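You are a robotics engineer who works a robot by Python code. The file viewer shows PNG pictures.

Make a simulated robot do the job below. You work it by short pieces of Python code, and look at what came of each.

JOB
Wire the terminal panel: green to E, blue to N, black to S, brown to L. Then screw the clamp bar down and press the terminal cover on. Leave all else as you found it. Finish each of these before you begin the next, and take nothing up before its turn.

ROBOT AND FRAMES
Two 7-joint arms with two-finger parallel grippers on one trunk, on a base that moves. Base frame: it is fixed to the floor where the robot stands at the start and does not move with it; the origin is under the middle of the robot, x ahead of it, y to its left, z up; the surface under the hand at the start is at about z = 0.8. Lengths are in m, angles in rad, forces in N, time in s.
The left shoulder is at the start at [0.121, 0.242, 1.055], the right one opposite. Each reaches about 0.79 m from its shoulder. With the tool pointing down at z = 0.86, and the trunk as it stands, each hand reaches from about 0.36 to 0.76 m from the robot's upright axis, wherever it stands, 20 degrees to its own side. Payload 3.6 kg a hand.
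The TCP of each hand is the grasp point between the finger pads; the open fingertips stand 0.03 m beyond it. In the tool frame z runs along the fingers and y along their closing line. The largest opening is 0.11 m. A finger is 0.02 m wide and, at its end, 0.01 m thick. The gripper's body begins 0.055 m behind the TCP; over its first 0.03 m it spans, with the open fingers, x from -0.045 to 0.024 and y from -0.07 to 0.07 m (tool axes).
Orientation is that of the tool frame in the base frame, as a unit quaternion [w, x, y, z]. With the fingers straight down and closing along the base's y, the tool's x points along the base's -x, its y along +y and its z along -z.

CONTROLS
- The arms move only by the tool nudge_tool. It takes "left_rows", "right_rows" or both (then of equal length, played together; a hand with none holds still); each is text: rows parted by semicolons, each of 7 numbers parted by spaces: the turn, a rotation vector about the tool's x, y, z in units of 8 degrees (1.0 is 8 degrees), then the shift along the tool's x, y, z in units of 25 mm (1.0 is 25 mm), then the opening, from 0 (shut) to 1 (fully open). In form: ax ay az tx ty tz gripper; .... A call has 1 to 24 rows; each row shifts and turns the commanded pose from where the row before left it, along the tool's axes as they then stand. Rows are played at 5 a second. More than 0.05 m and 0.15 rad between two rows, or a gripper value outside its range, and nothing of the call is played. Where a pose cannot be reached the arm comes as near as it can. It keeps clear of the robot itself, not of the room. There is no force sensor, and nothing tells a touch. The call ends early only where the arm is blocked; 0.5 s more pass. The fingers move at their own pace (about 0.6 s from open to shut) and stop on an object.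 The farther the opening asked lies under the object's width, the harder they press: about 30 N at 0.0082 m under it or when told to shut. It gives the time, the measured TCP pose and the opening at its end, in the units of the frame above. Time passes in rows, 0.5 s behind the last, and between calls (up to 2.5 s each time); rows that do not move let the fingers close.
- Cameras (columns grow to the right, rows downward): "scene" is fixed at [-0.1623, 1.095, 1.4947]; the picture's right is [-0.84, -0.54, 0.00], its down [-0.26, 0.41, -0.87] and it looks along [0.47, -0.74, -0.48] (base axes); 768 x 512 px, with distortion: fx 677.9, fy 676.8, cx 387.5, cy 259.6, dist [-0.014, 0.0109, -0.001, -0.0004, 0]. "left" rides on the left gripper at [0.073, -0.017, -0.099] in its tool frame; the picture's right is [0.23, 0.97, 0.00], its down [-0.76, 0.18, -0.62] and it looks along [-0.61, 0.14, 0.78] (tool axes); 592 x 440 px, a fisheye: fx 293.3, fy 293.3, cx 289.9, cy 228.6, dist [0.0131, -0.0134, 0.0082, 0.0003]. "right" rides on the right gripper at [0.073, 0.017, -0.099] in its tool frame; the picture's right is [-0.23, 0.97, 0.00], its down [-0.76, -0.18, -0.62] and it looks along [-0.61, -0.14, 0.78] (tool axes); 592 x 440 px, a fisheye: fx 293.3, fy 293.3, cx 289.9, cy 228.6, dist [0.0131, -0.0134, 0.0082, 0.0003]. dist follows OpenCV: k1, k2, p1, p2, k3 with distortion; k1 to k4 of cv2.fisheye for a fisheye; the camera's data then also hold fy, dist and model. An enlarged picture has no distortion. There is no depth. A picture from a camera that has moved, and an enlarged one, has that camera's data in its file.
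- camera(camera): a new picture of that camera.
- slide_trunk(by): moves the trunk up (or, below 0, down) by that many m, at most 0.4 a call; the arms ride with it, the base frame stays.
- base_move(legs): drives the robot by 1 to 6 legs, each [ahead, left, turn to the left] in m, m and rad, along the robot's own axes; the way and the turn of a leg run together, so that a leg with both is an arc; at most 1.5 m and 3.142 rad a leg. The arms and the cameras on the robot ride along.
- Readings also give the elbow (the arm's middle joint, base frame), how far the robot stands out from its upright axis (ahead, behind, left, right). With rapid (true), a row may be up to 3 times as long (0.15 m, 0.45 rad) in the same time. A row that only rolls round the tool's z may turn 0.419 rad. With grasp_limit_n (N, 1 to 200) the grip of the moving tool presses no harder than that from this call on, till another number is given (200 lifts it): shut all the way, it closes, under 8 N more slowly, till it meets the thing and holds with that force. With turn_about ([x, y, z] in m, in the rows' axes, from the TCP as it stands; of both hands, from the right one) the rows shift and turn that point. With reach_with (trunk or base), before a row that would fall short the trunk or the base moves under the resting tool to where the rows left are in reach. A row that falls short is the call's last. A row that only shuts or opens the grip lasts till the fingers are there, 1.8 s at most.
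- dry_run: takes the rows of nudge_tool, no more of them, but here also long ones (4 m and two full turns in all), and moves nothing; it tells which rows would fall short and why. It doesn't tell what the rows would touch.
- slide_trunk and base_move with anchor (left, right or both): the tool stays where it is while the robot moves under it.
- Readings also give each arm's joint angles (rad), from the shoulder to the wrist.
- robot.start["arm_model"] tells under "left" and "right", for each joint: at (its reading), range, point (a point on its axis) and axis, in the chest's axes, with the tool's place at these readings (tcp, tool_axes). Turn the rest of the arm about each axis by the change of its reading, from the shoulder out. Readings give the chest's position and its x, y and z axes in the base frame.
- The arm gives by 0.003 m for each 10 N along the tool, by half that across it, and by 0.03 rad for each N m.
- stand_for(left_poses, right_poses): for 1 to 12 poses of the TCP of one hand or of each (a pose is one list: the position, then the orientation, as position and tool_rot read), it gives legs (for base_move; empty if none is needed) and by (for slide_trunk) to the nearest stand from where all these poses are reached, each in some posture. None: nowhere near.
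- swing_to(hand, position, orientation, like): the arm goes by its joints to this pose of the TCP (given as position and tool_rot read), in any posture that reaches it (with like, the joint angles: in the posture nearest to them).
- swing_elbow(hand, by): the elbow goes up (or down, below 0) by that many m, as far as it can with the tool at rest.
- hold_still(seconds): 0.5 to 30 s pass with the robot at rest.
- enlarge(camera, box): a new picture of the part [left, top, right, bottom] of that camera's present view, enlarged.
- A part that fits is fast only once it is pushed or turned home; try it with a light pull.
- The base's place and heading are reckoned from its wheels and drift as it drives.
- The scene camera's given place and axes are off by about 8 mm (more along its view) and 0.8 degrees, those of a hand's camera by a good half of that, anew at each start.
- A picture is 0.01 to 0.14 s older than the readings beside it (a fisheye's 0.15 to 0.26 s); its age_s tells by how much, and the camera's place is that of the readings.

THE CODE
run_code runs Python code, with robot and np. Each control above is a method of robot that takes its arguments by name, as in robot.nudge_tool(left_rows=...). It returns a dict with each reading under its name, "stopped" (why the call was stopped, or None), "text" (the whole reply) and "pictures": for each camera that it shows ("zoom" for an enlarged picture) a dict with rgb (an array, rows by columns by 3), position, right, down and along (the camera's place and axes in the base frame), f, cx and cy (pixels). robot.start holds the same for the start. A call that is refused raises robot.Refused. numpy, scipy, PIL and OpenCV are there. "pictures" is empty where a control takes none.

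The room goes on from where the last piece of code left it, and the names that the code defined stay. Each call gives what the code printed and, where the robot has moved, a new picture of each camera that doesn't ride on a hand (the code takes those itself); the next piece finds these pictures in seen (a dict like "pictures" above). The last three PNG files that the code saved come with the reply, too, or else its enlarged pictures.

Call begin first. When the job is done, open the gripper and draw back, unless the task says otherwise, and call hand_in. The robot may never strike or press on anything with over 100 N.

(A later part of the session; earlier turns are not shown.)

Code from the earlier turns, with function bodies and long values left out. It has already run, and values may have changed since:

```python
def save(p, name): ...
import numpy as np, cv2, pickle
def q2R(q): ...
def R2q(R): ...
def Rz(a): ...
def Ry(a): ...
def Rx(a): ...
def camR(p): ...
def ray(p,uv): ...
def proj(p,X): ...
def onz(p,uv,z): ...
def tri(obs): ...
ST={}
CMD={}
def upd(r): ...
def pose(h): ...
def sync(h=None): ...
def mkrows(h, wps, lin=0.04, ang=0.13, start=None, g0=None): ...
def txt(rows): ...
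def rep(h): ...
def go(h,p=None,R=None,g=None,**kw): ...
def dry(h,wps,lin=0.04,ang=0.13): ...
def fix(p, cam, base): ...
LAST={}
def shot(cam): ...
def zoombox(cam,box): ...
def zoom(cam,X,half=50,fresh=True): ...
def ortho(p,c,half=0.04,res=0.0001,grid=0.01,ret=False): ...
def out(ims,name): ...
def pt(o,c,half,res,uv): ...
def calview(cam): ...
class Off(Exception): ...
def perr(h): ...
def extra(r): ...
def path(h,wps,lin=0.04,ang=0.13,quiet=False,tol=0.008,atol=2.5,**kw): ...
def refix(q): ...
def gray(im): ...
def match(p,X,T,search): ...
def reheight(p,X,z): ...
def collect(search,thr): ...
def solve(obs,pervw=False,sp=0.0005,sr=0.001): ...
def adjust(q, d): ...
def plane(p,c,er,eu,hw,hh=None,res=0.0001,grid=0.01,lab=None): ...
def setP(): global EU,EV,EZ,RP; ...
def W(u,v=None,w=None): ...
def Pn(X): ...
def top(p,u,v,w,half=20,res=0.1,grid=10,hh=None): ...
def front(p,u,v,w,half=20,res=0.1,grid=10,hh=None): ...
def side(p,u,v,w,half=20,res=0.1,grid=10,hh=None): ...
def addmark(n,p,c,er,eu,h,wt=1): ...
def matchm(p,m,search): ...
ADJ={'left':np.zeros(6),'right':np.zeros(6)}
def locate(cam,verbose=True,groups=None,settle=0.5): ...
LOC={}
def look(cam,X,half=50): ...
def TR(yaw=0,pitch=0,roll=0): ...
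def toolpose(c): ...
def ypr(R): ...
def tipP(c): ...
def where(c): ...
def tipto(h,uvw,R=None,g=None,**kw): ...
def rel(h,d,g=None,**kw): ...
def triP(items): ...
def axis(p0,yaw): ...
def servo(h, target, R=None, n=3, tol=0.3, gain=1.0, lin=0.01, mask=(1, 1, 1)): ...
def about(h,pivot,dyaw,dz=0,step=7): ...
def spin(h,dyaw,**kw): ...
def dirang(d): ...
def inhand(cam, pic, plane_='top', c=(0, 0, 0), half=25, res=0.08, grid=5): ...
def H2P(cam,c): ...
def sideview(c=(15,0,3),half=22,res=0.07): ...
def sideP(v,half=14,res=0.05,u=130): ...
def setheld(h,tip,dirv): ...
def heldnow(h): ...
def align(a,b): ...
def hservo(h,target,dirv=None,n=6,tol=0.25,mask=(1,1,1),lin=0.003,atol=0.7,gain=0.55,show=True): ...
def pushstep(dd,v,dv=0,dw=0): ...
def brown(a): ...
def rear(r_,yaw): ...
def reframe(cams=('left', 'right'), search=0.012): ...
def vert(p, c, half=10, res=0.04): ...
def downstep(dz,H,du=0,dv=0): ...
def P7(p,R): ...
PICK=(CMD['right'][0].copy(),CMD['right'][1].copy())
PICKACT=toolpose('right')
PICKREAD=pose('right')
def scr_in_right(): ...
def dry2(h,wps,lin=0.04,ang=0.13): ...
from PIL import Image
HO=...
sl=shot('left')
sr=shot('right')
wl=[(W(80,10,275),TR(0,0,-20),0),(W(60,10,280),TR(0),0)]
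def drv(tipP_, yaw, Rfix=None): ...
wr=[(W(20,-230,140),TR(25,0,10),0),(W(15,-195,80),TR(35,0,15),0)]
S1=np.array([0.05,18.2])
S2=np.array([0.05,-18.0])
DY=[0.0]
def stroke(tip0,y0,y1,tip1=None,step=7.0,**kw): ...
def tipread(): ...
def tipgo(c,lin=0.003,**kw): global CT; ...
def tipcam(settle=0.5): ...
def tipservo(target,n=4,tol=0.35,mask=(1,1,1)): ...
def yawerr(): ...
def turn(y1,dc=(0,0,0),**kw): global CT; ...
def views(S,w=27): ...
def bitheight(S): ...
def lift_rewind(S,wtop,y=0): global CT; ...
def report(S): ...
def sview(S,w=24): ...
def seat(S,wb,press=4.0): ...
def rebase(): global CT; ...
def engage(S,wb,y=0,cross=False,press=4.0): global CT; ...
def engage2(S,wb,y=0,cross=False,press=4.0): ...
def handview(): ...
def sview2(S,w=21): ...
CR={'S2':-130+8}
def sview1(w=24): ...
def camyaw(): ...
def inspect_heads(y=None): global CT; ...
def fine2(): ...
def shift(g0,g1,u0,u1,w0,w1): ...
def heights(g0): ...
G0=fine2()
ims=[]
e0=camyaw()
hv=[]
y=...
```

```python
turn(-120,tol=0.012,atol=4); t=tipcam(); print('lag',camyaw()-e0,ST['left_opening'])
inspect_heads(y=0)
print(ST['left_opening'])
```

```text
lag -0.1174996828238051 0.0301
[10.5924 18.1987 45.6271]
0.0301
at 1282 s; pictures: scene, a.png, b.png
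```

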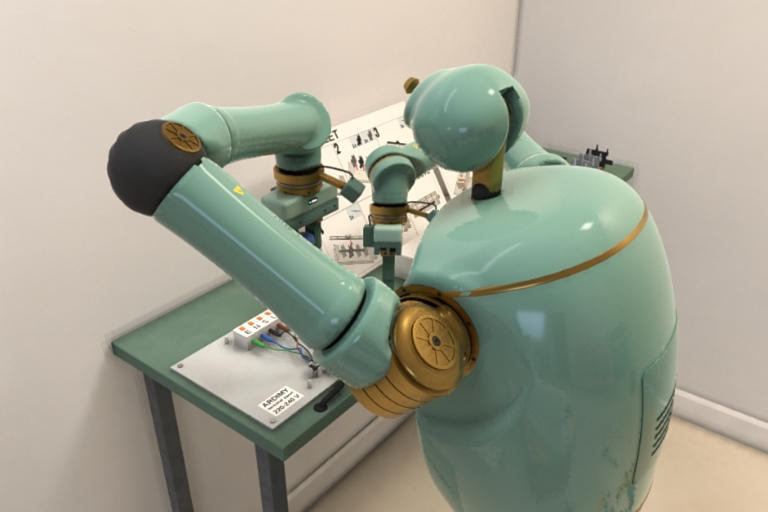

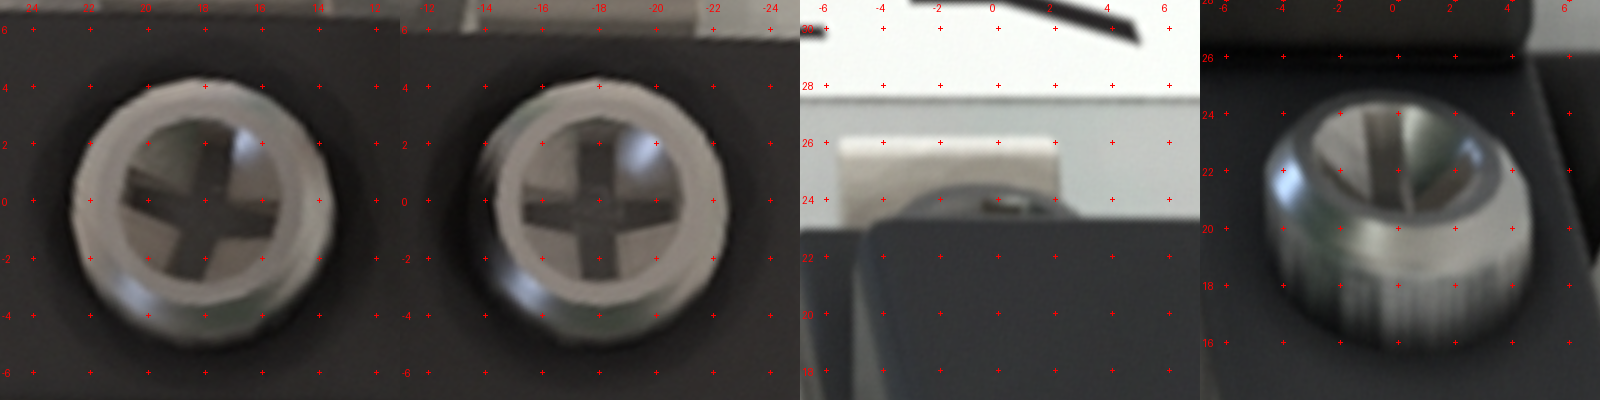

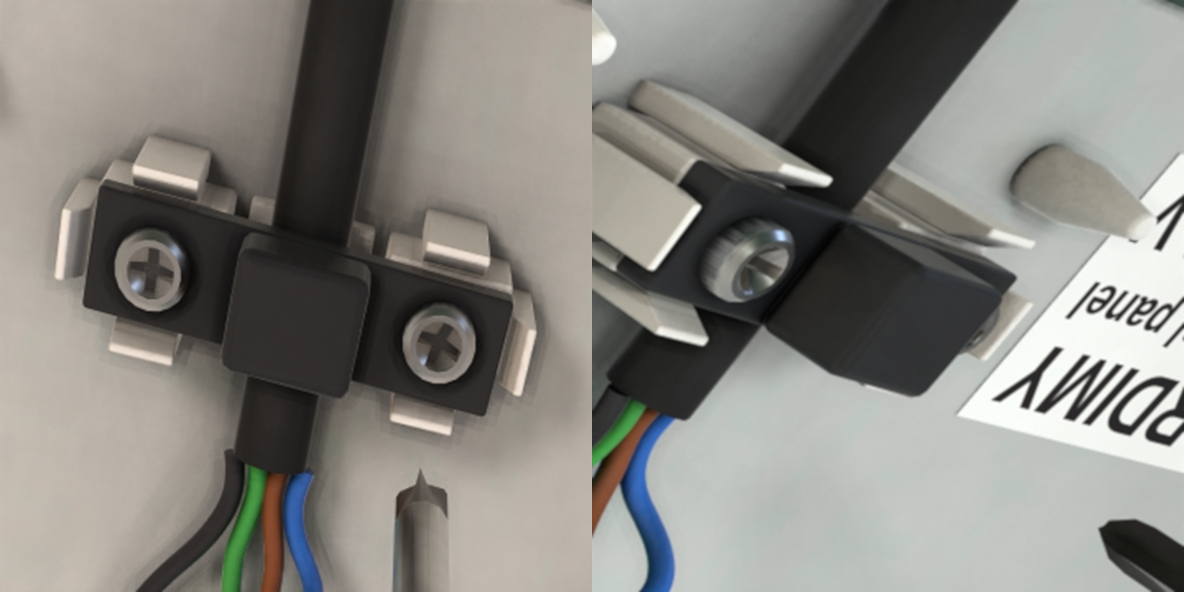

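```python
sync()
go('left',W(30,15,280),TR(0),0,lin=0.02)
path('right',[(W(20,-230,140),TR(25,0,10),0),(W(40,-280,200),TR(0),0)],lin=0.03)
wl=[(W(60,10,280),TR(0),0),(W(80,10,275),TR(0,0,-20),0),(HO['la'][0],HO['la'][1],0)]
if dry2('left',wl): path('left',wl,lin=0.02,ang=0.08)
wr=[(W(70,-200,250),TR(-60,25),0.45),(HO['ra'][0]-HO['ra'][1][:,2]*0.05,HO['ra'][1],0.45)]
if dry2('right',wr): path('right',wr,lin=0.025)
upd(robot.hold_still(seconds=0.5))
sl=shot('left'); sr=shot('right'); out([sl,sr],'a.png')
print(pose('left')[0]-HO['la'][0], pose('right')[0]-HO['ra'][0])
```

```text
NOTE ['left hand out of reach, approached as far as the arm can: row 4 (row 4: joint 5 at its end (1 is at the shoulder); short by 0.006 m and 0.0 rad)']
STOPPED None
left p [0.4117 0.3928 1.0809] err_mm [-1.57  0.74 -4.4 ] rot_err_deg [-0.25 -0.33  0.09] open 0.0301 t 1283.7
Traceback (most recent call last):
  File "code163", line 3, in <module>
    go('left',W(30,15,280),TR(0),0,lin=0.02)
    ~~^^^^^^^^^^^^^^^^^^^^^^^^^^^^^^^^^^^^^^
  File "code8", line 42, in go
    def go(h,p=None,R=None,g=None,**kw): return path(h,[(p,R,g)],**kw)
                                                ~~~~^^^^^^^^^^^^^^^^^^
  File "code13", line 19, in path
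    print('STOPPED',r['stopped']); rep(h); sync(h); raise Off(h)
                                                    ^^^^^^^^^^^^
Off: left
at 1284 s; pictures: scene
```

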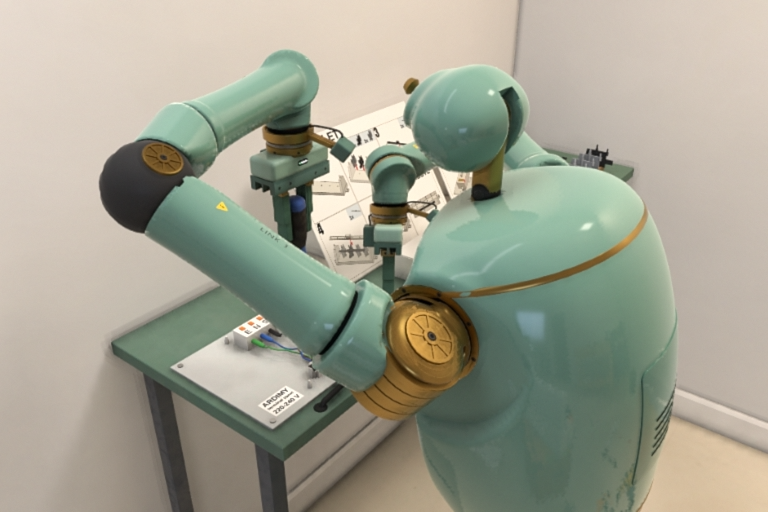

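```python
path('right',[(W(20,-230,140),TR(25,0,10),0),(W(40,-280,200),TR(0),0)],lin=0.03)
wl=[(W(65,10,268),TR(0,0,-20),0),(HO['la'][0],HO['la'][1],0)]
if dry2('left',wl): path('left',wl,lin=0.02,ang=0.08)
wr=[(W(70,-200,250),TR(-60,25),0.45),(HO['ra'][0]-HO['ra'][1][:,2]*0.05,HO['ra'][1],0.45)]
if dry2('right',wr): path('right',wr,lin=0.025)
upd(robot.hold_still(seconds=0.5))
sl=shot('left'); sr=shot('right'); out([sl,sr],'a.png')
print(pose('left')[0]-HO['la'][0], pose('right')[0]-HO['ra'][0])
```

```text
right p [0.3929 0.0957 1.0046] err_mm [ 0.78 -1.95 -0.7 ] rot_err_deg [-0.11  0.01 -0.26] open 0.0 t 1285.6
every row is in reach
left p [0.4723 0.3796 1.0429] err_mm [-2.4 -0.5 -0.4] rot_err_deg [-0.11 -0.16  0.2 ] open 0.0301 t 1288.7
every row is in reach
right p [0.466  0.2845 1.0501] err_mm [ 2.54  0.03 -0.78] rot_err_deg [-0.17  0.13  0.14] open 0.0491 t 1292.0
[-0.0023 -0.0001 -0.0008] [-0.0013 -0.0352  0.0345]
at 1292 s; pictures: scene, a.png
```

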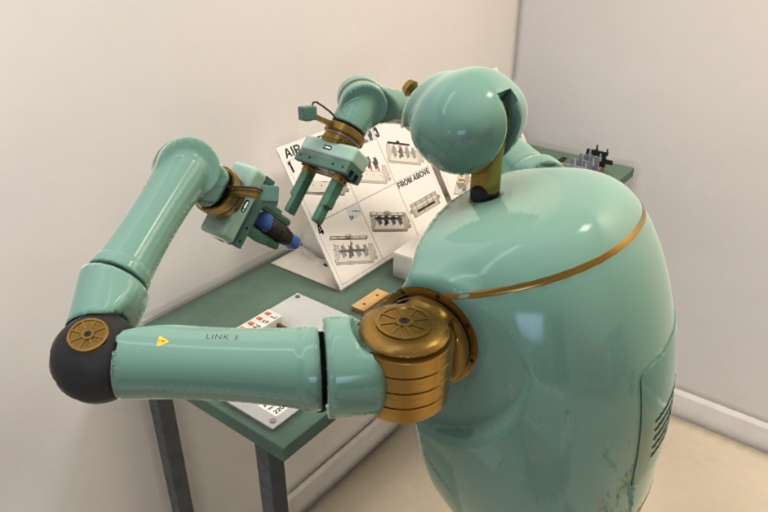

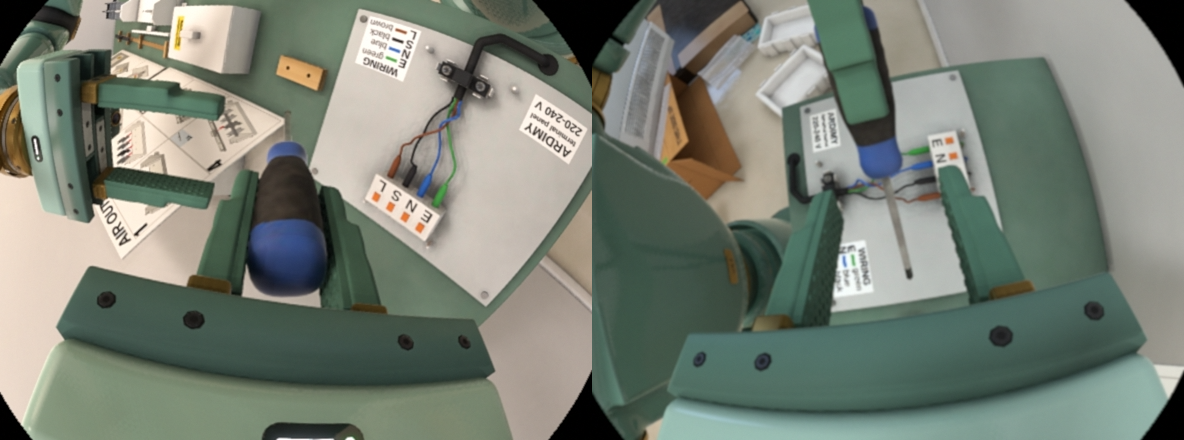

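```python
p,R=CMD['right']
go('right',p-R[:,1]*0.0048+R[:,0]*0.0012,R,0.45)
p,R=CMD['right']
go('right',p+R[:,2]*0.05,R,0.45,lin=0.012)
upd(robot.hold_still(seconds=0.5))
sl=shot('left'); sr=shot('right'); LOC['left']=sl; LOC['right']=sr; ADJ['left']=np.zeros(6); ADJ['right']=np.zeros(6)
zr=zoombox('right',[170,100,410,340]); zl=zoombox('left',[190,60,390,260])
out([inhand('right',zr,'top',(0,0,9.5),35,0.14,5),zl,sr],'a.png')
pl,Rl=pose('left'); pr_,Rr_=pose('right'); pl0,Rl0=HO['la']; pr0,Rr0=HO['ra']
print(Rr_.T@(pl-pr_)*1e3, Rr0.T@(pl0-pr0)*1e3)
```

```text
right p [0.4603 0.286  1.0493] err_mm [ 1.52  0.17 -2.44] rot_err_deg [-0.08 -0.13  0.12] open 0.0491 t 1293.0
right p [0.4636 0.3196 1.0158] err_mm [ 1.08 -1.36 -0.56] rot_err_deg [-0.19 -0.08  0.23] open 0.0491 t 1294.4
[62.1746  2.5481 24.4041] [62.7801  0.8874 23.3924]
at 1295 s; pictures: scene, a.png
```

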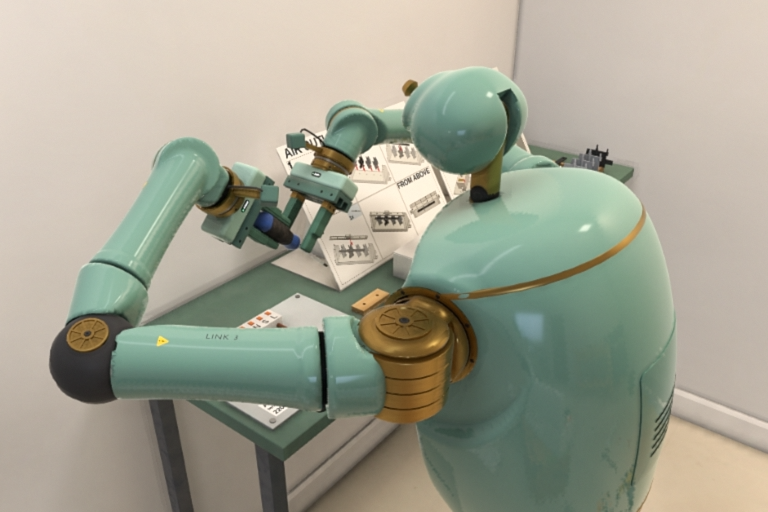

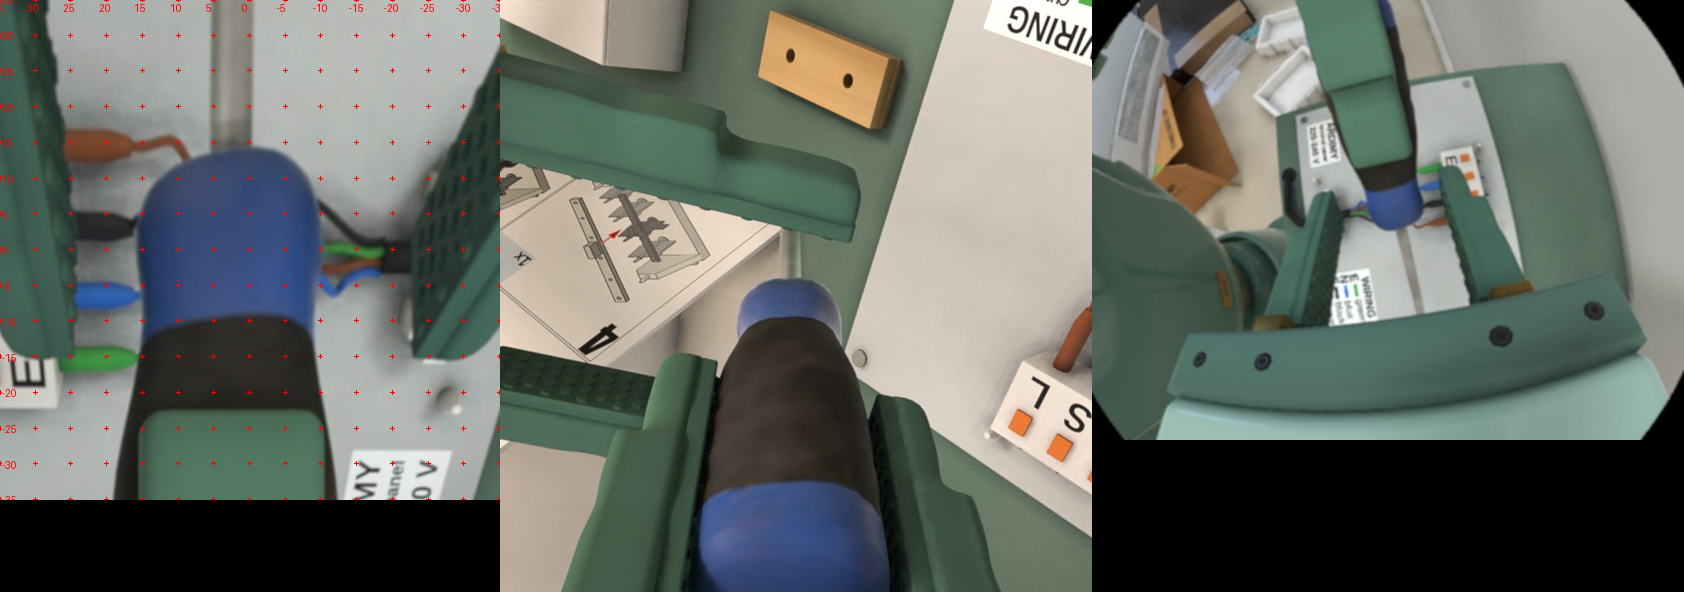

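```python
p,R=CMD['right']
go('right',p+R[:,1]*0.0022+R[:,0]*0.0009+R[:,2]*0.0012,R,0.3)
go('right',None,None,0.0,grasp_limit_n=200)
upd(robot.hold_still(seconds=0.6)); print(ST['right_opening'],ST['left_opening'])
sl=shot('left'); sr=shot('right'); LOC['left']=sl; LOC['right']=sr
zr=zoombox('right',[170,100,410,340]); zl=zoombox('left',[190,60,390,260])
out([inhand('right',zr,'top',(0,0,9.5),35,0.14,5),zl],'a.png')
```

```text
right p [0.4654 0.3213 1.0154] err_mm [ 0.53 -0.9  -0.74] rot_err_deg [-0.19 -0.08  0.23] open 0.0334 t 1295.6
right p [0.4654 0.3209 1.0156] err_mm [ 0.53 -1.3  -0.54] rot_err_deg [-0.19 -0.08  0.23] open 0.0271 t 1296.2
0.0271 0.0301
at 1297 s; pictures: scene, a.png
```

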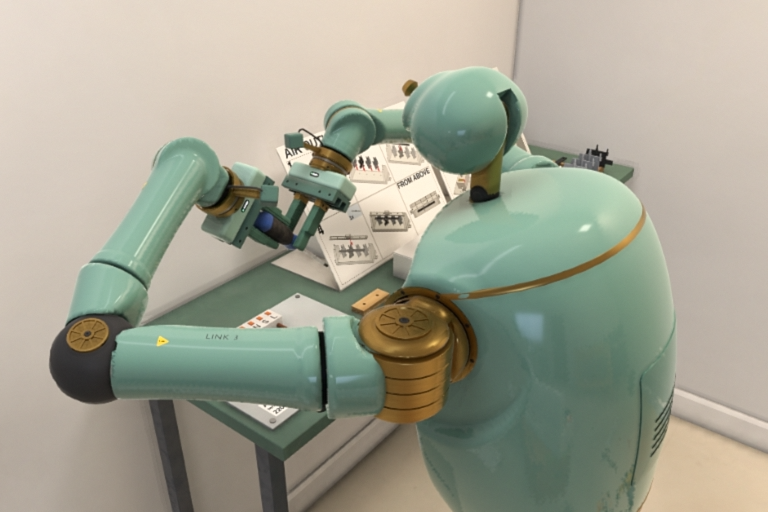

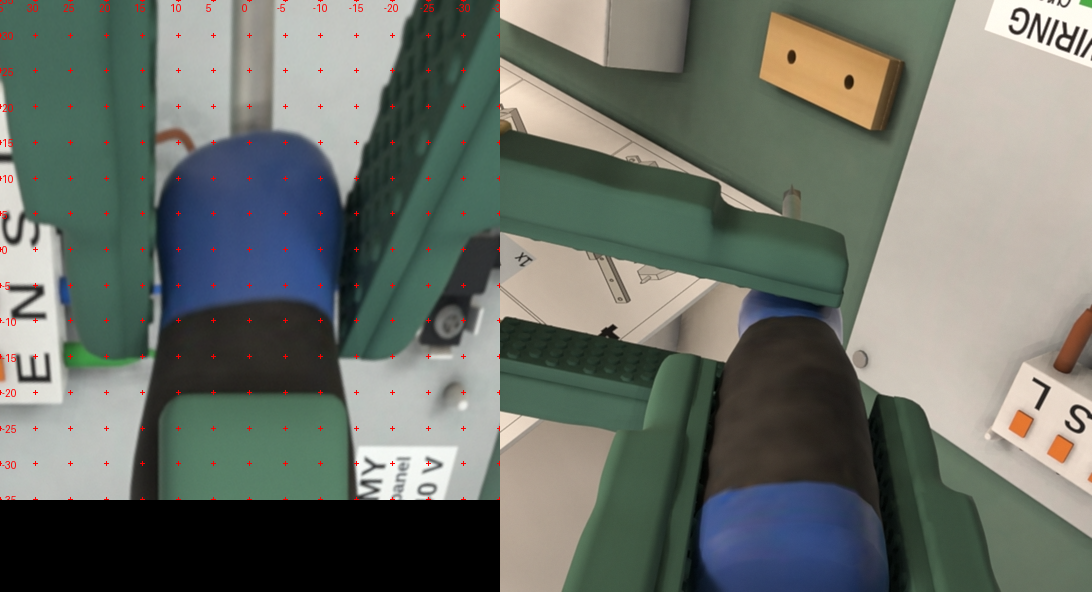

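```python
go('left',None,None,0.5)
upd(robot.hold_still(seconds=0.5)); print(ST['right_opening'])
p,R=CMD['left']
go('left',p-R[:,2]*0.075,R,0.5,lin=0.015)
upd(robot.hold_still(seconds=0.5)); print(ST['right_opening'])
sl=shot('left'); sr=shot('right'); out([sl,sr],'a.png')
```

```text
left p [0.4725 0.3801 1.0426] err_mm [-2.2 -0.  -0.7] rot_err_deg [-0.26  0.01 -0.  ] open 0.0552 t 1297.7
0.0271
left p [0.4799 0.4329 1.0954] err_mm [-0.28  0.07 -0.95] rot_err_deg [-0.35  0.17  0.06] open 0.0552 t 1299.7
0.0271
at 1300 s; pictures: scene, a.png
```

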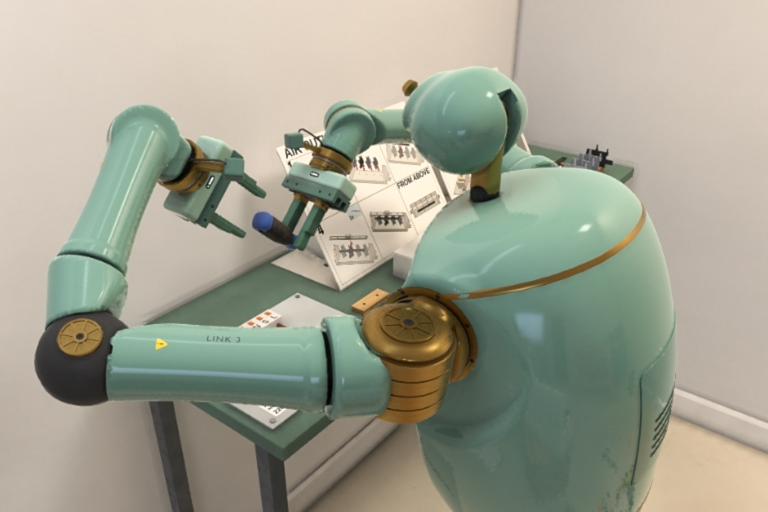

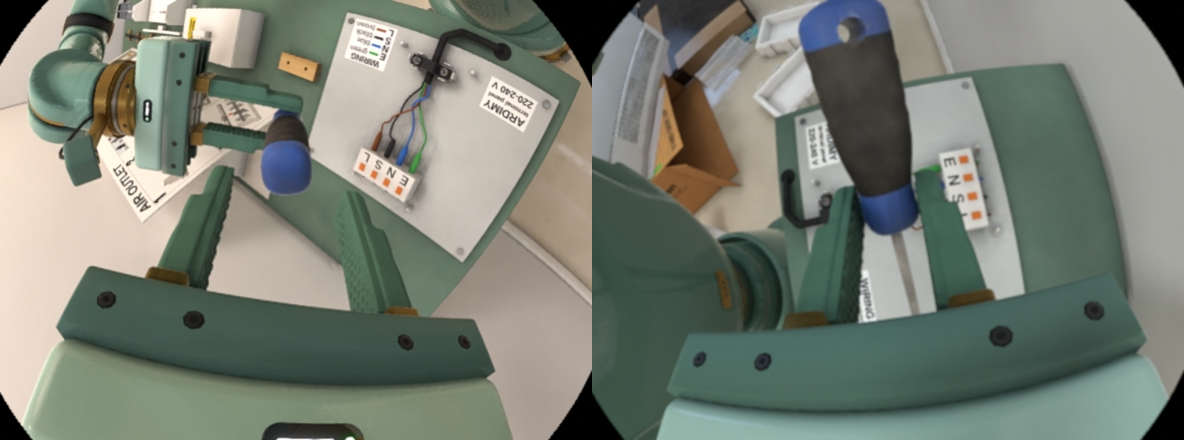

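```python
wl=[(W(90,130,290),TR(0,0,-35),0.5),(W(80,240,230),TR(0),0.5)]
if dry2('left',wl): path('left',wl,lin=0.03)
print(Pn(PICK[0]),Pn(PICKACT[0]) if len(PICKACT)>1 else PICKACT, PICKREAD)
wr=[(W(130,-46,190),TR(-91,20),0),(W(210,-46,150),TR(-91,3.5),0),(W(264,-46,90),TR(-91,3.5),0)]
print(dry2('right',wr))
```

```text
every row is in reach
left p [0.4872 0.6106 1.0361] err_mm [0.49 0.06 0.8 ] rot_err_deg [ 0.   -0.   -0.14] open 0.0552 t 1302.2
[263.3912 -47.3825  28.0387] [263.576  -48.0331  27.196 ] (array([0.6393, 0.3057, 0.8337]), array([[ 0.1254,  0.9921,  0.0067],
       [ 0.9901, -0.1256,  0.0619],
       [ 0.0622, -0.0011, -0.9981]]))
every row is in reach
True
at 1302 s; pictures: scene
```

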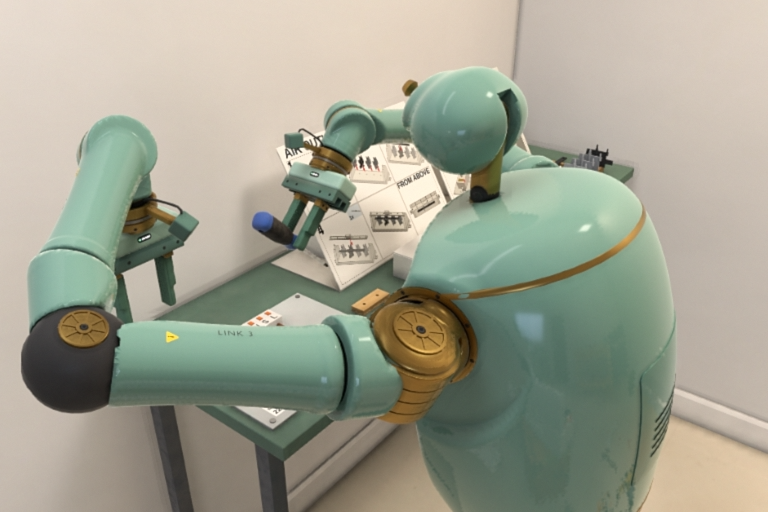

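```python
path('right',wr[:2],lin=0.025,ang=0.08); print(Pn(np.array(ST['right_elbow'])))
path('right',wr[2:],lin=0.02,ang=0.08); print(Pn(np.array(ST['right_elbow'])))
locate('right'); sl=shot('left')
out([LAST['right'],sl],'a.png'); print(Pn(toolpose('right')[0]),ST['right_opening'])
```

```text
right p [0.5883 0.312  0.9534] err_mm [ 2.46 -0.43 -1.9 ] rot_err_deg [-0.18 -0.03  0.4 ] open 0.0271 t 1304.7
[  65.583  -310.0231  346.2   ]
right p [0.6405 0.306  0.8947] err_mm [ 0.96 -0.74 -0.6 ] rot_err_deg [0.07 0.04 0.32] open 0.0271 t 1306.1
[  77.8677 -280.7654  302.2   ]
loc right ['W1', 'W2', 'E', 'N', 'S', 'L'] d [ 1.13 -0.38 -0.03] [-0.18 -0.08 -0.03] rms 0.03
[265.6023 -47.8479  87.8793] 0.0271
at 1307 s; pictures: scene, a.png
```

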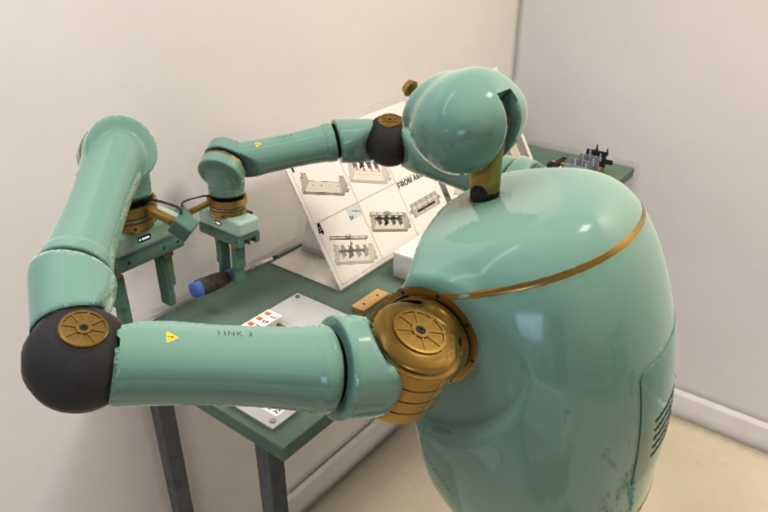

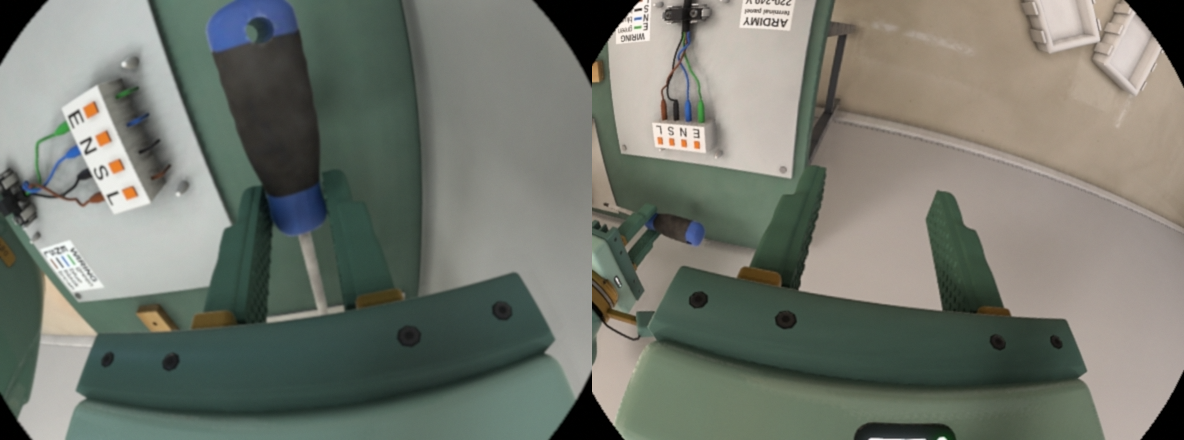

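```python
FARP=[look('right',W(180,0,10),95)]
off=Pn(CMD['right'][0])-Pn(toolpose('right')[0])
go('right',W(np.array([263.6,-48,40])+off),lin=0.012)
locate('right'); print(Pn(toolpose('right')[0])); off=Pn(CMD['right'][0])-Pn(toolpose('right')[0])
go('right',W(np.array([263.6,-48,30.5])+off),lin=0.004)
for i in range(4):
    locate('right',verbose=False); a=Pn(toolpose('right')[0]); print(a.round(2),(Pn(CMD['right'][0])-a).round(2),ST['right_opening'])
    if i<3: rel('right',[0,0,-1.3])
sl=shot('left'); zl=zoom('left',W(264,-40,5),60,fresh=False)
out([LAST['right'],zl],'a.png')
```

```text
right p [0.64   0.3042 0.8471] err_mm [ 2.47 -2.6  -0.32] rot_err_deg [-0.01 -0.04  0.32] open 0.027 t 1307.7
loc right ['W1', 'E', 'N', 'S', 'L'] d [1.29 0.82 0.06] [-0.05 -0.05 -0.03] rms 0.02
[263.7615 -48.6827  40.503 ]
right p [0.6372 0.3069 0.8377] err_mm [-0.24 -0.6   0.28] rot_err_deg [-0.    0.12  0.32] open 0.027 t 1309.1
[262.51 -47.18  30.73] [-0.67  1.71  1.39] 0.027
right p [0.6386 0.3057 0.8366] err_mm [ 1.16 -1.8   0.48] rot_err_deg [-0.    0.12  0.32] open 0.027 t 1310.2
[262.9  -47.87  29.07] [-1.06  2.4   1.75] 0.027
right p [0.6382 0.3052 0.8361] err_mm [ 0.76 -2.3   1.28] rot_err_deg [ 0.15 -0.05  0.32] open 0.027 t 1311.1
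[262.89 -47.88  28.77] [-1.05  2.41  0.75] 0.027
right p [0.6382 0.3052 0.8361] err_mm [ 0.76 -2.3   2.58] rot_err_deg [0.16 0.12 0.16] open 0.027 t 1311.9
[262.94 -48.12  28.8 ] [-1.1   2.65 -0.58] 0.027
at 1312 s; pictures: scene, a.png
```

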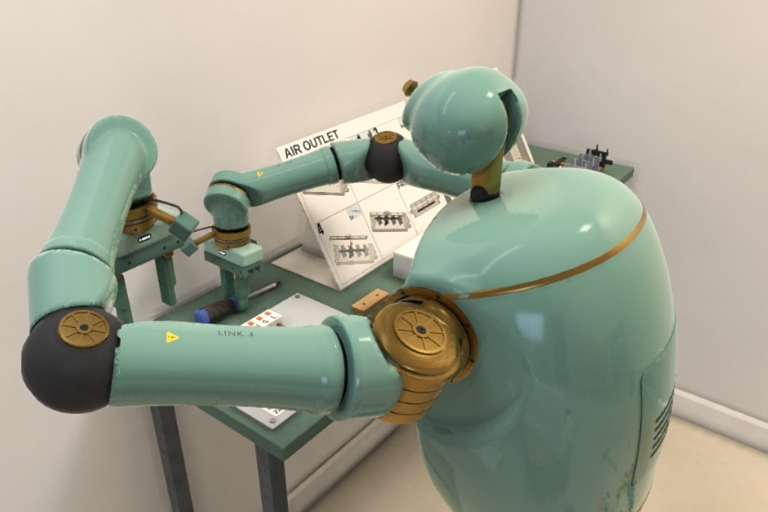

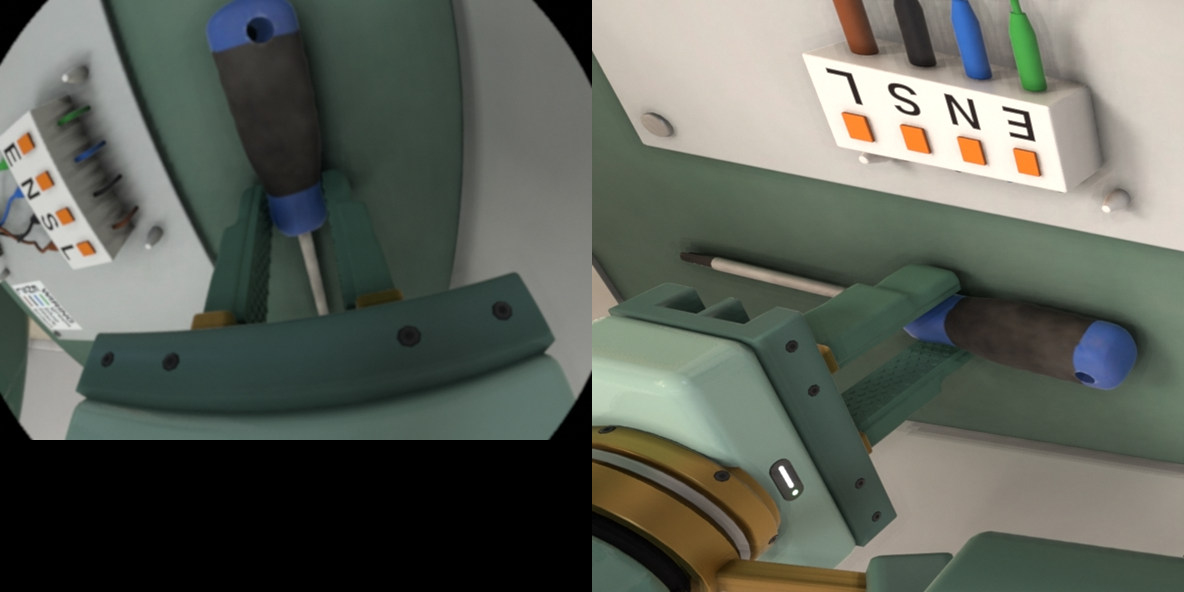

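```python
rel('right',[0,0,1.2])
go('right',None,None,0.29); upd(robot.hold_still(seconds=1.0))
go('right',None,None,0.42); upd(robot.hold_still(seconds=1.0))
s0=shot('right')
p,R=CMD['right']; go('right',p+[0,0,0.07],R,lin=0.012)
upd(robot.hold_still(seconds=1.0))
locate('right'); zr=look('right',W(264,-40,5),150)
out([s0,top(LOC['right'],264,-50,6,120,0.4,20)],'a.png')
```

```text
right p [0.6383 0.3052 0.8361] err_mm [ 0.86 -2.3   1.38] rot_err_deg [0.07 0.04 0.16] open 0.027 t 1312.8
right p [0.6379 0.3064 0.8349] err_mm [ 0.46 -1.1   0.18] rot_err_deg [0.07 0.04 0.32] open 0.0317 t 1313.6
right p [0.6389 0.3064 0.8346] err_mm [ 1.46 -1.1  -0.12] rot_err_deg [-0.09  0.05  0.16] open 0.0456 t 1315.2
right p [0.6371 0.3064 0.9067] err_mm [-0.34 -1.1   1.98] rot_err_deg [-0.09  0.05  0.24] open 0.0456 t 1317.8
loc right ['W1', 'W2', 'E', 'N', 'S', 'L'] d [ 1.62 -0.14  0.25] [-0.18 -0.   -0.06] rms 0.03
at 1319 s; pictures: scene, a.png
```

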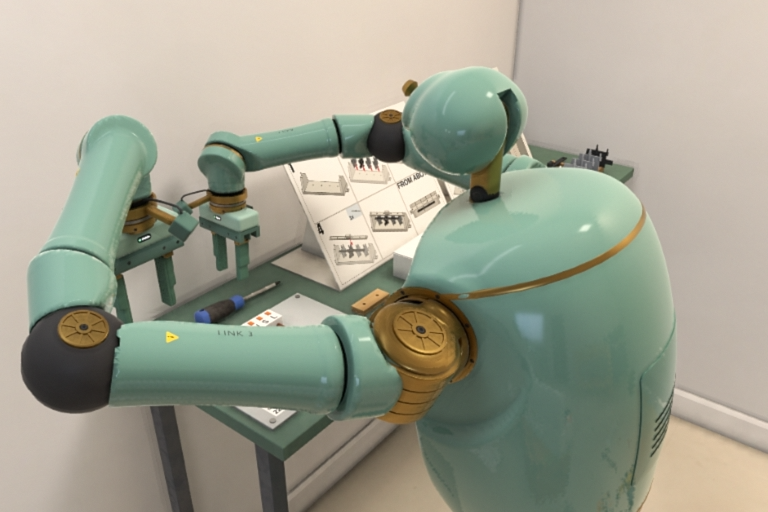

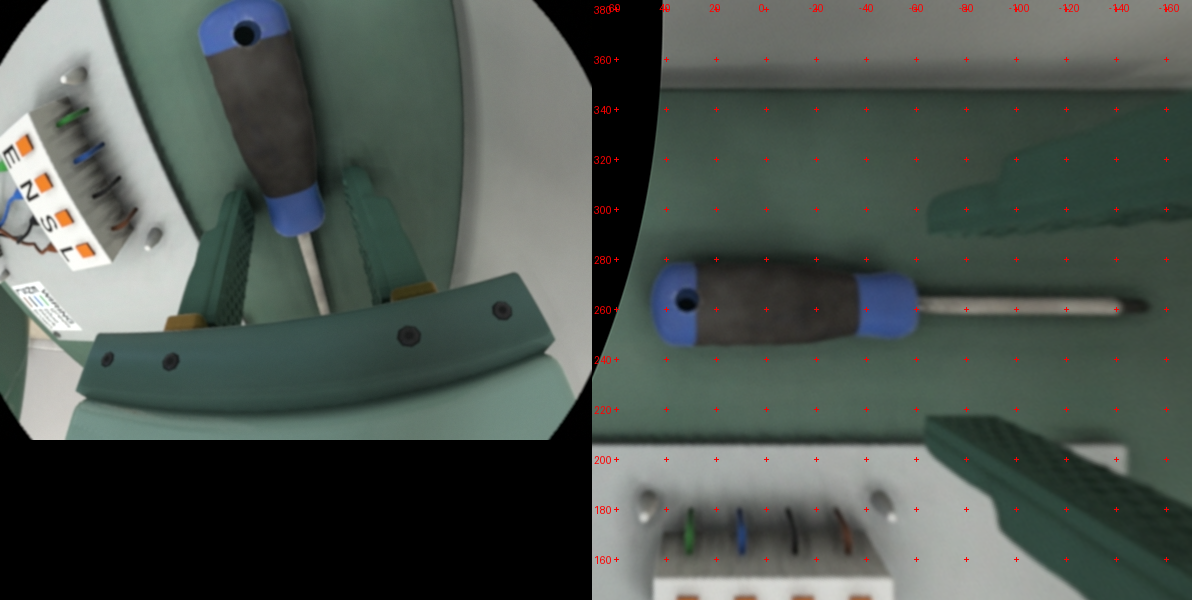

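```python
PG=[]
def pegviews(cam):
    d={}
    for k,(u,v) in dict(NL=(-15.5,46.5),NR=(-15.5,-46.5),FL=(180,46),FR=(180,-46)).items():
        px=proj(LAST[cam],W(u,v,16))
        if 20<px[0]<572 and 20<px[1]<420: d[k]=look(cam,W(u,v,12),20)
    return d
PG.append(pegviews('right'))
path('right',[(W(220,-46,150),TR(-90),0.45),(W(90,-20,160),TR(-90),0.45)],lin=0.03)
locate('right'); PG.append(pegviews('right')); s1=LOC['right']; ztop=look('right',W(80,0,10),170)
locate('left'); PG.append(pegviews('left'))
out([top(ztop,82,0,15,125,0.3,20),s1['rgb']],'a.png')
rows_=[]
for d in PG:
    rows_.append(np.hstack([top(d[k],u,v,16,8,0.06,2) if k in d else np.zeros((267,267,3),np.uint8) for k,(u,v) in dict(NL=(-15.5,46.5),NR=(-15.5,-46.5),FL=(180,46),FR=(180,-46)).items()]))
Image.fromarray(np.vstack(rows_)).save('b.png')
```

```text
right p [0.4693 0.3481 0.9642] err_mm [ 0.05 -2.83 -1.1 ] rot_err_deg [0.09 0.08 0.05] open 0.0501 t 1321.4
loc right ['A1', 'A2', 'E', 'N', 'S', 'L'] d [-0.39  0.11  1.16] [-0.02  0.02 -0.06] rms 0.02
loc left ['A1', 'A2', 'E', 'N', 'S', 'L'] d [ 1.31  0.33 -0.62] [ 0.02  0.02 -0.04] rms 0.03
at 1322 s; pictures: scene, a.png, b.png
```

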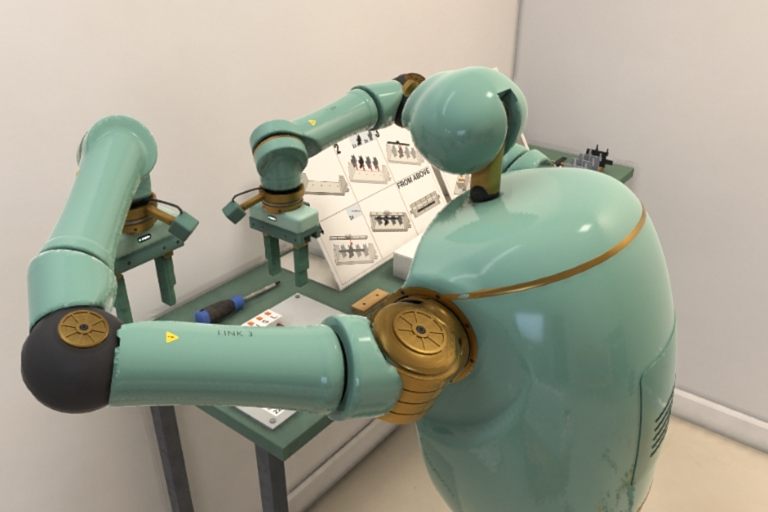

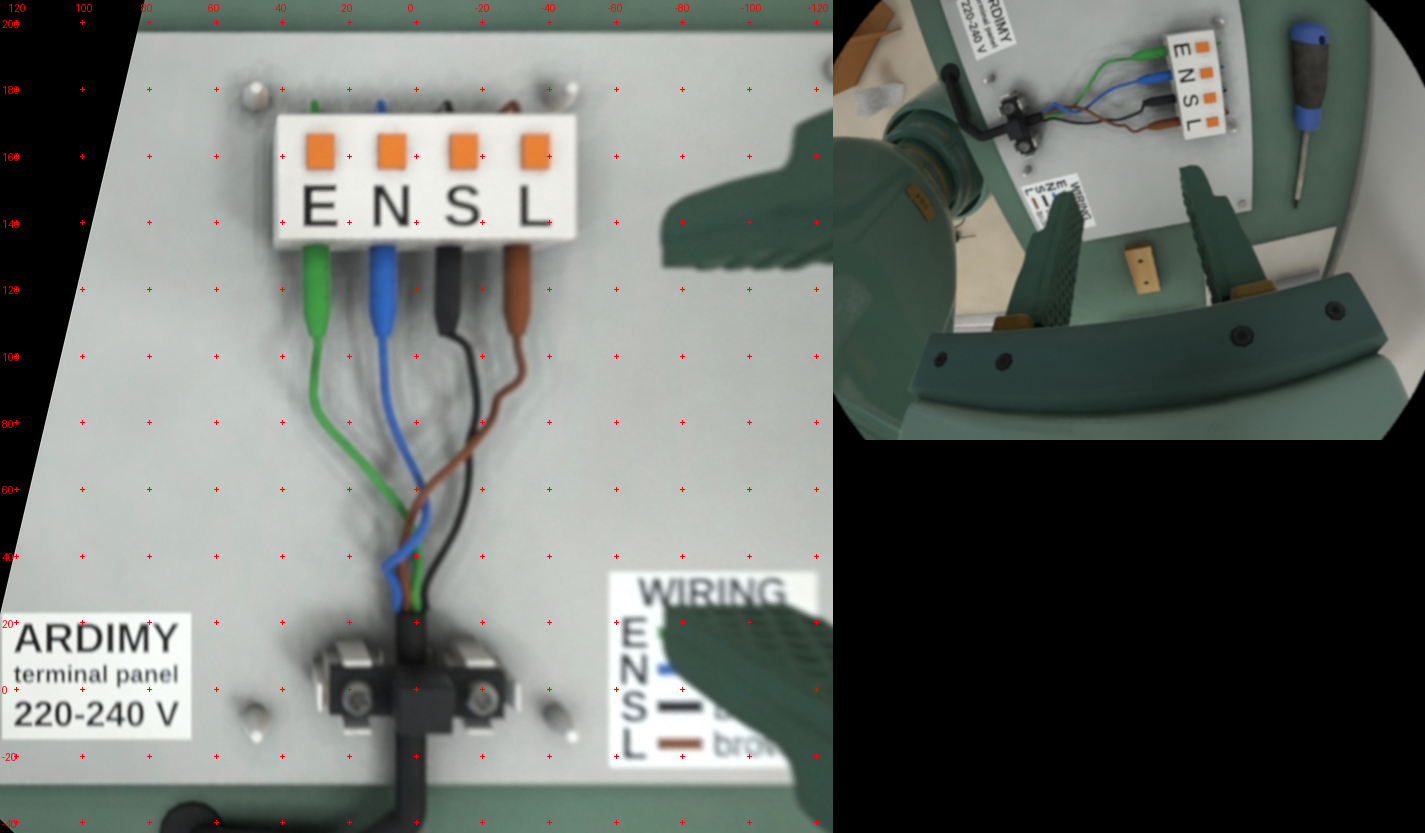

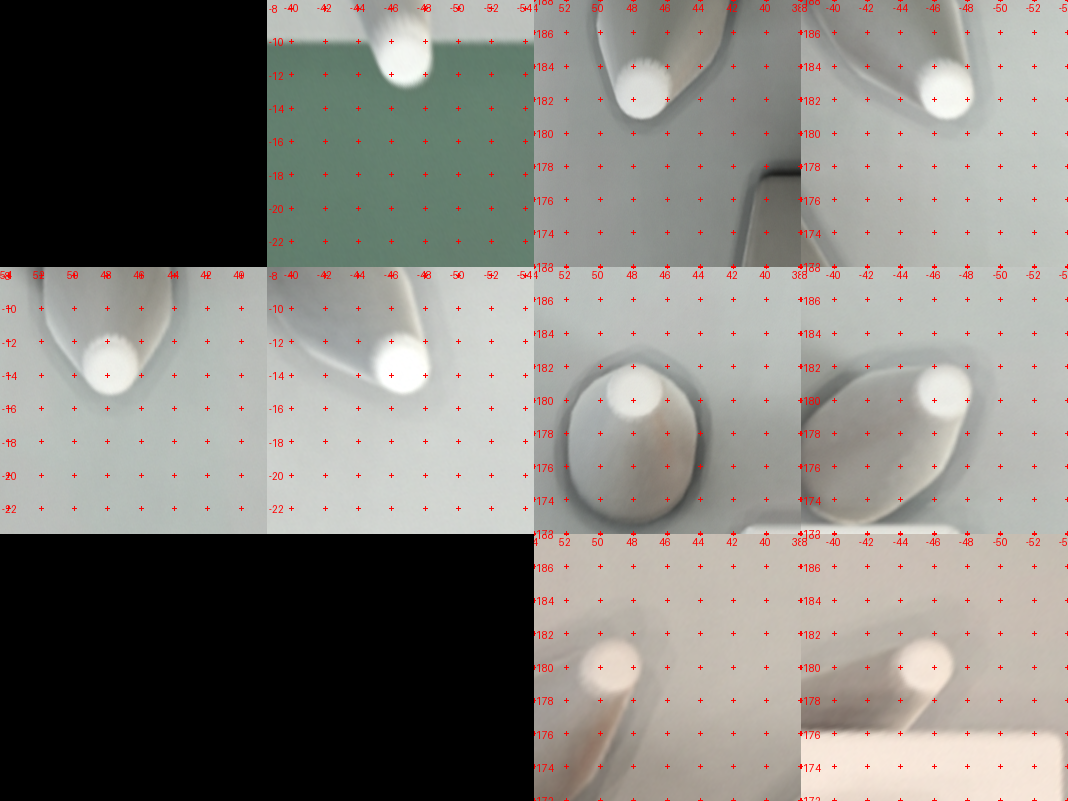

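```python
print('FL',triP([(PG[0]['FL'],(182.6,47.4,16)),(PG[1]['FL'],(180.6,47.9,16)),(PG[2]['FL'],(180.0,49.2,16))]))
print('FR',triP([(PG[0]['FR'],(182.5,-46.7,16)),(PG[1]['FR'],(180.5,-46.7,16)),(PG[2]['FR'],(180.1,-45.5,16))]))
print('NR',triP([(PG[0]['NR'],(-11.1,-46.8,16)),(PG[1]['NR'],(-13.4,-46.6,16))]))
print('NL',Pn(onz(PG[1]['NL'],proj(PG[1]['NL'],W(-13.5,47.8,16)),0.8053+0.014)))
wr=[(W(70,-200,200),TR(-90),0.45),(W(60,-380,210),TR(-90),0.45)]
if dry2('right',wr): path('right',wr,lin=0.03)
upd(robot.hold_still(seconds=0.5)); CV=[shot('right')]
out([CV[0],top(CV[0],60,-420,50,150,0.4,20)],'a.png')
```

```text
FL (array([181.36,  47.81,  13.6 ]), array([0.09, 0.05, 0.04]))
FR (array([181.32, -47.57,  13.72]), array([0.02, 0.11, 0.13]))
NR (array([-14.47, -47.55,  13.89]), array([0.06, 0.06]))
NL [-14.4963  47.7624  14.    ]
every row is in reach
right p [ 0.4029 -0.0035  1.0158] err_mm [1.43 0.4  0.5 ] rot_err_deg [0.17 0.15 0.21] open 0.0501 t 1325.7
at 1326 s; pictures: scene, a.png
```

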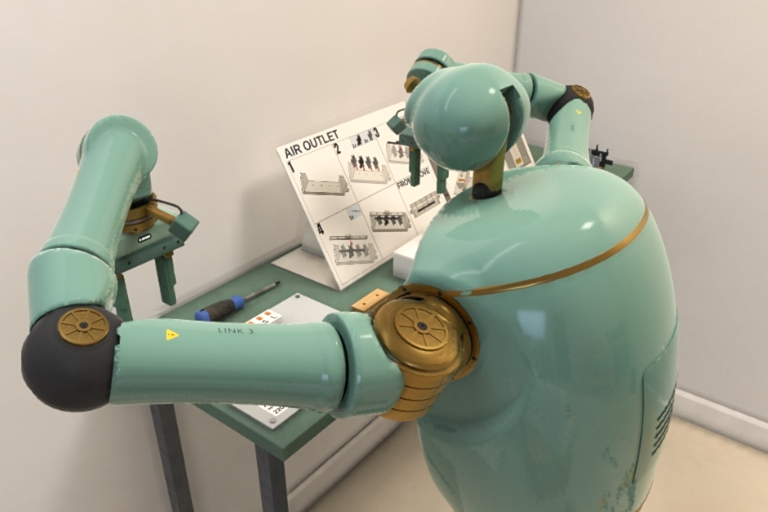

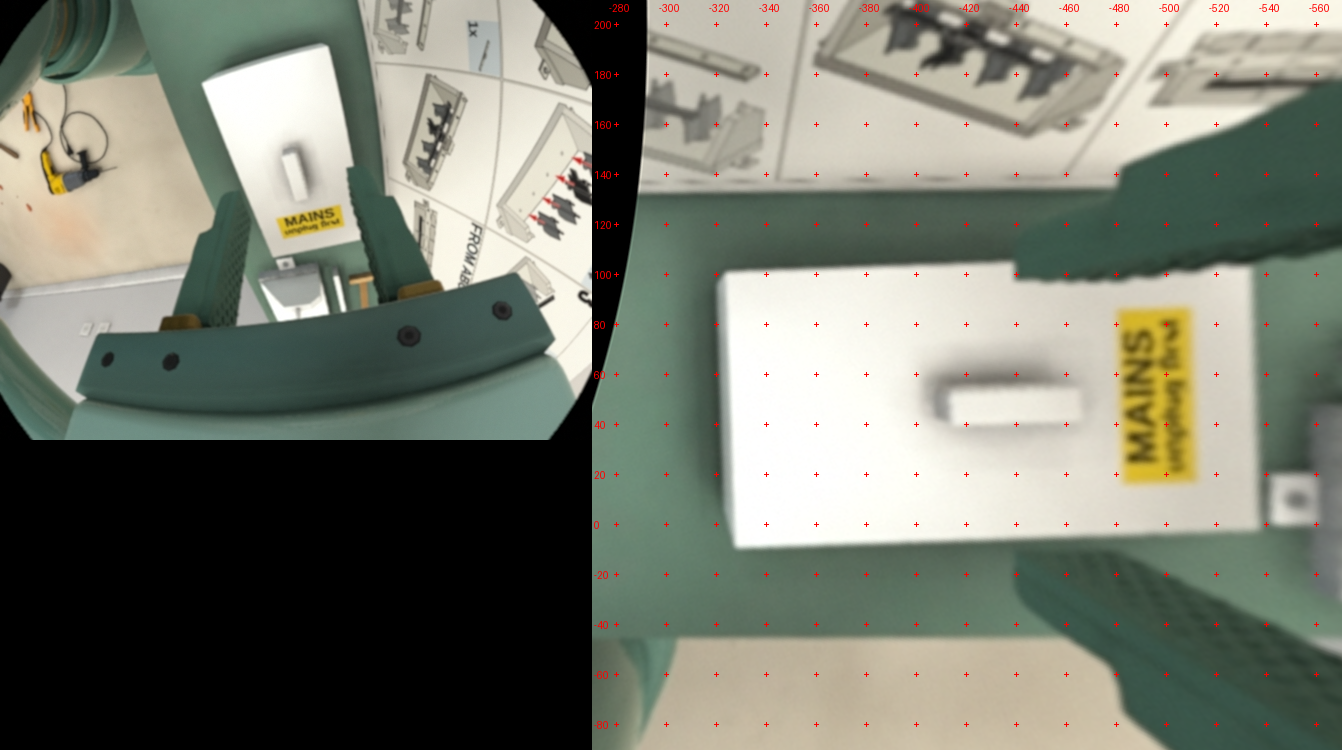

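```python
def cvshot():
    upd(robot.hold_still(seconds=0.5)); s=shot('right'); z=zoom('right',W(48,-430,55),130,fresh=False); CV.append(s); return z
CZ=[zoom('right',W(48,-430,55),130,fresh=False)]
go('right',W(48,-450,160),TR(-90),0.45,lin=0.03); CZ.append(cvshot())
go('right',W(20,-420,170),TR(-20),0.45,lin=0.03); CZ.append(cvshot())
out(CZ,'a.png')
out([top(z,48,-430,50,120,0.4,20,) for z in CZ],'b.png')
```

```text
right p [ 0.3828 -0.0712  0.9652] err_mm [ 0.64  1.04 -0.1 ] rot_err_deg [ 0.16 -0.01  0.21] open 0.0501 t 1327.2
right p [ 0.3572 -0.0402  0.9749] err_mm [-0.28 -0.74 -0.4 ] rot_err_deg [-0.19 -0.31  0.28] open 0.0501 t 1330.0
at 1330 s; pictures: scene, a.png, b.png
```

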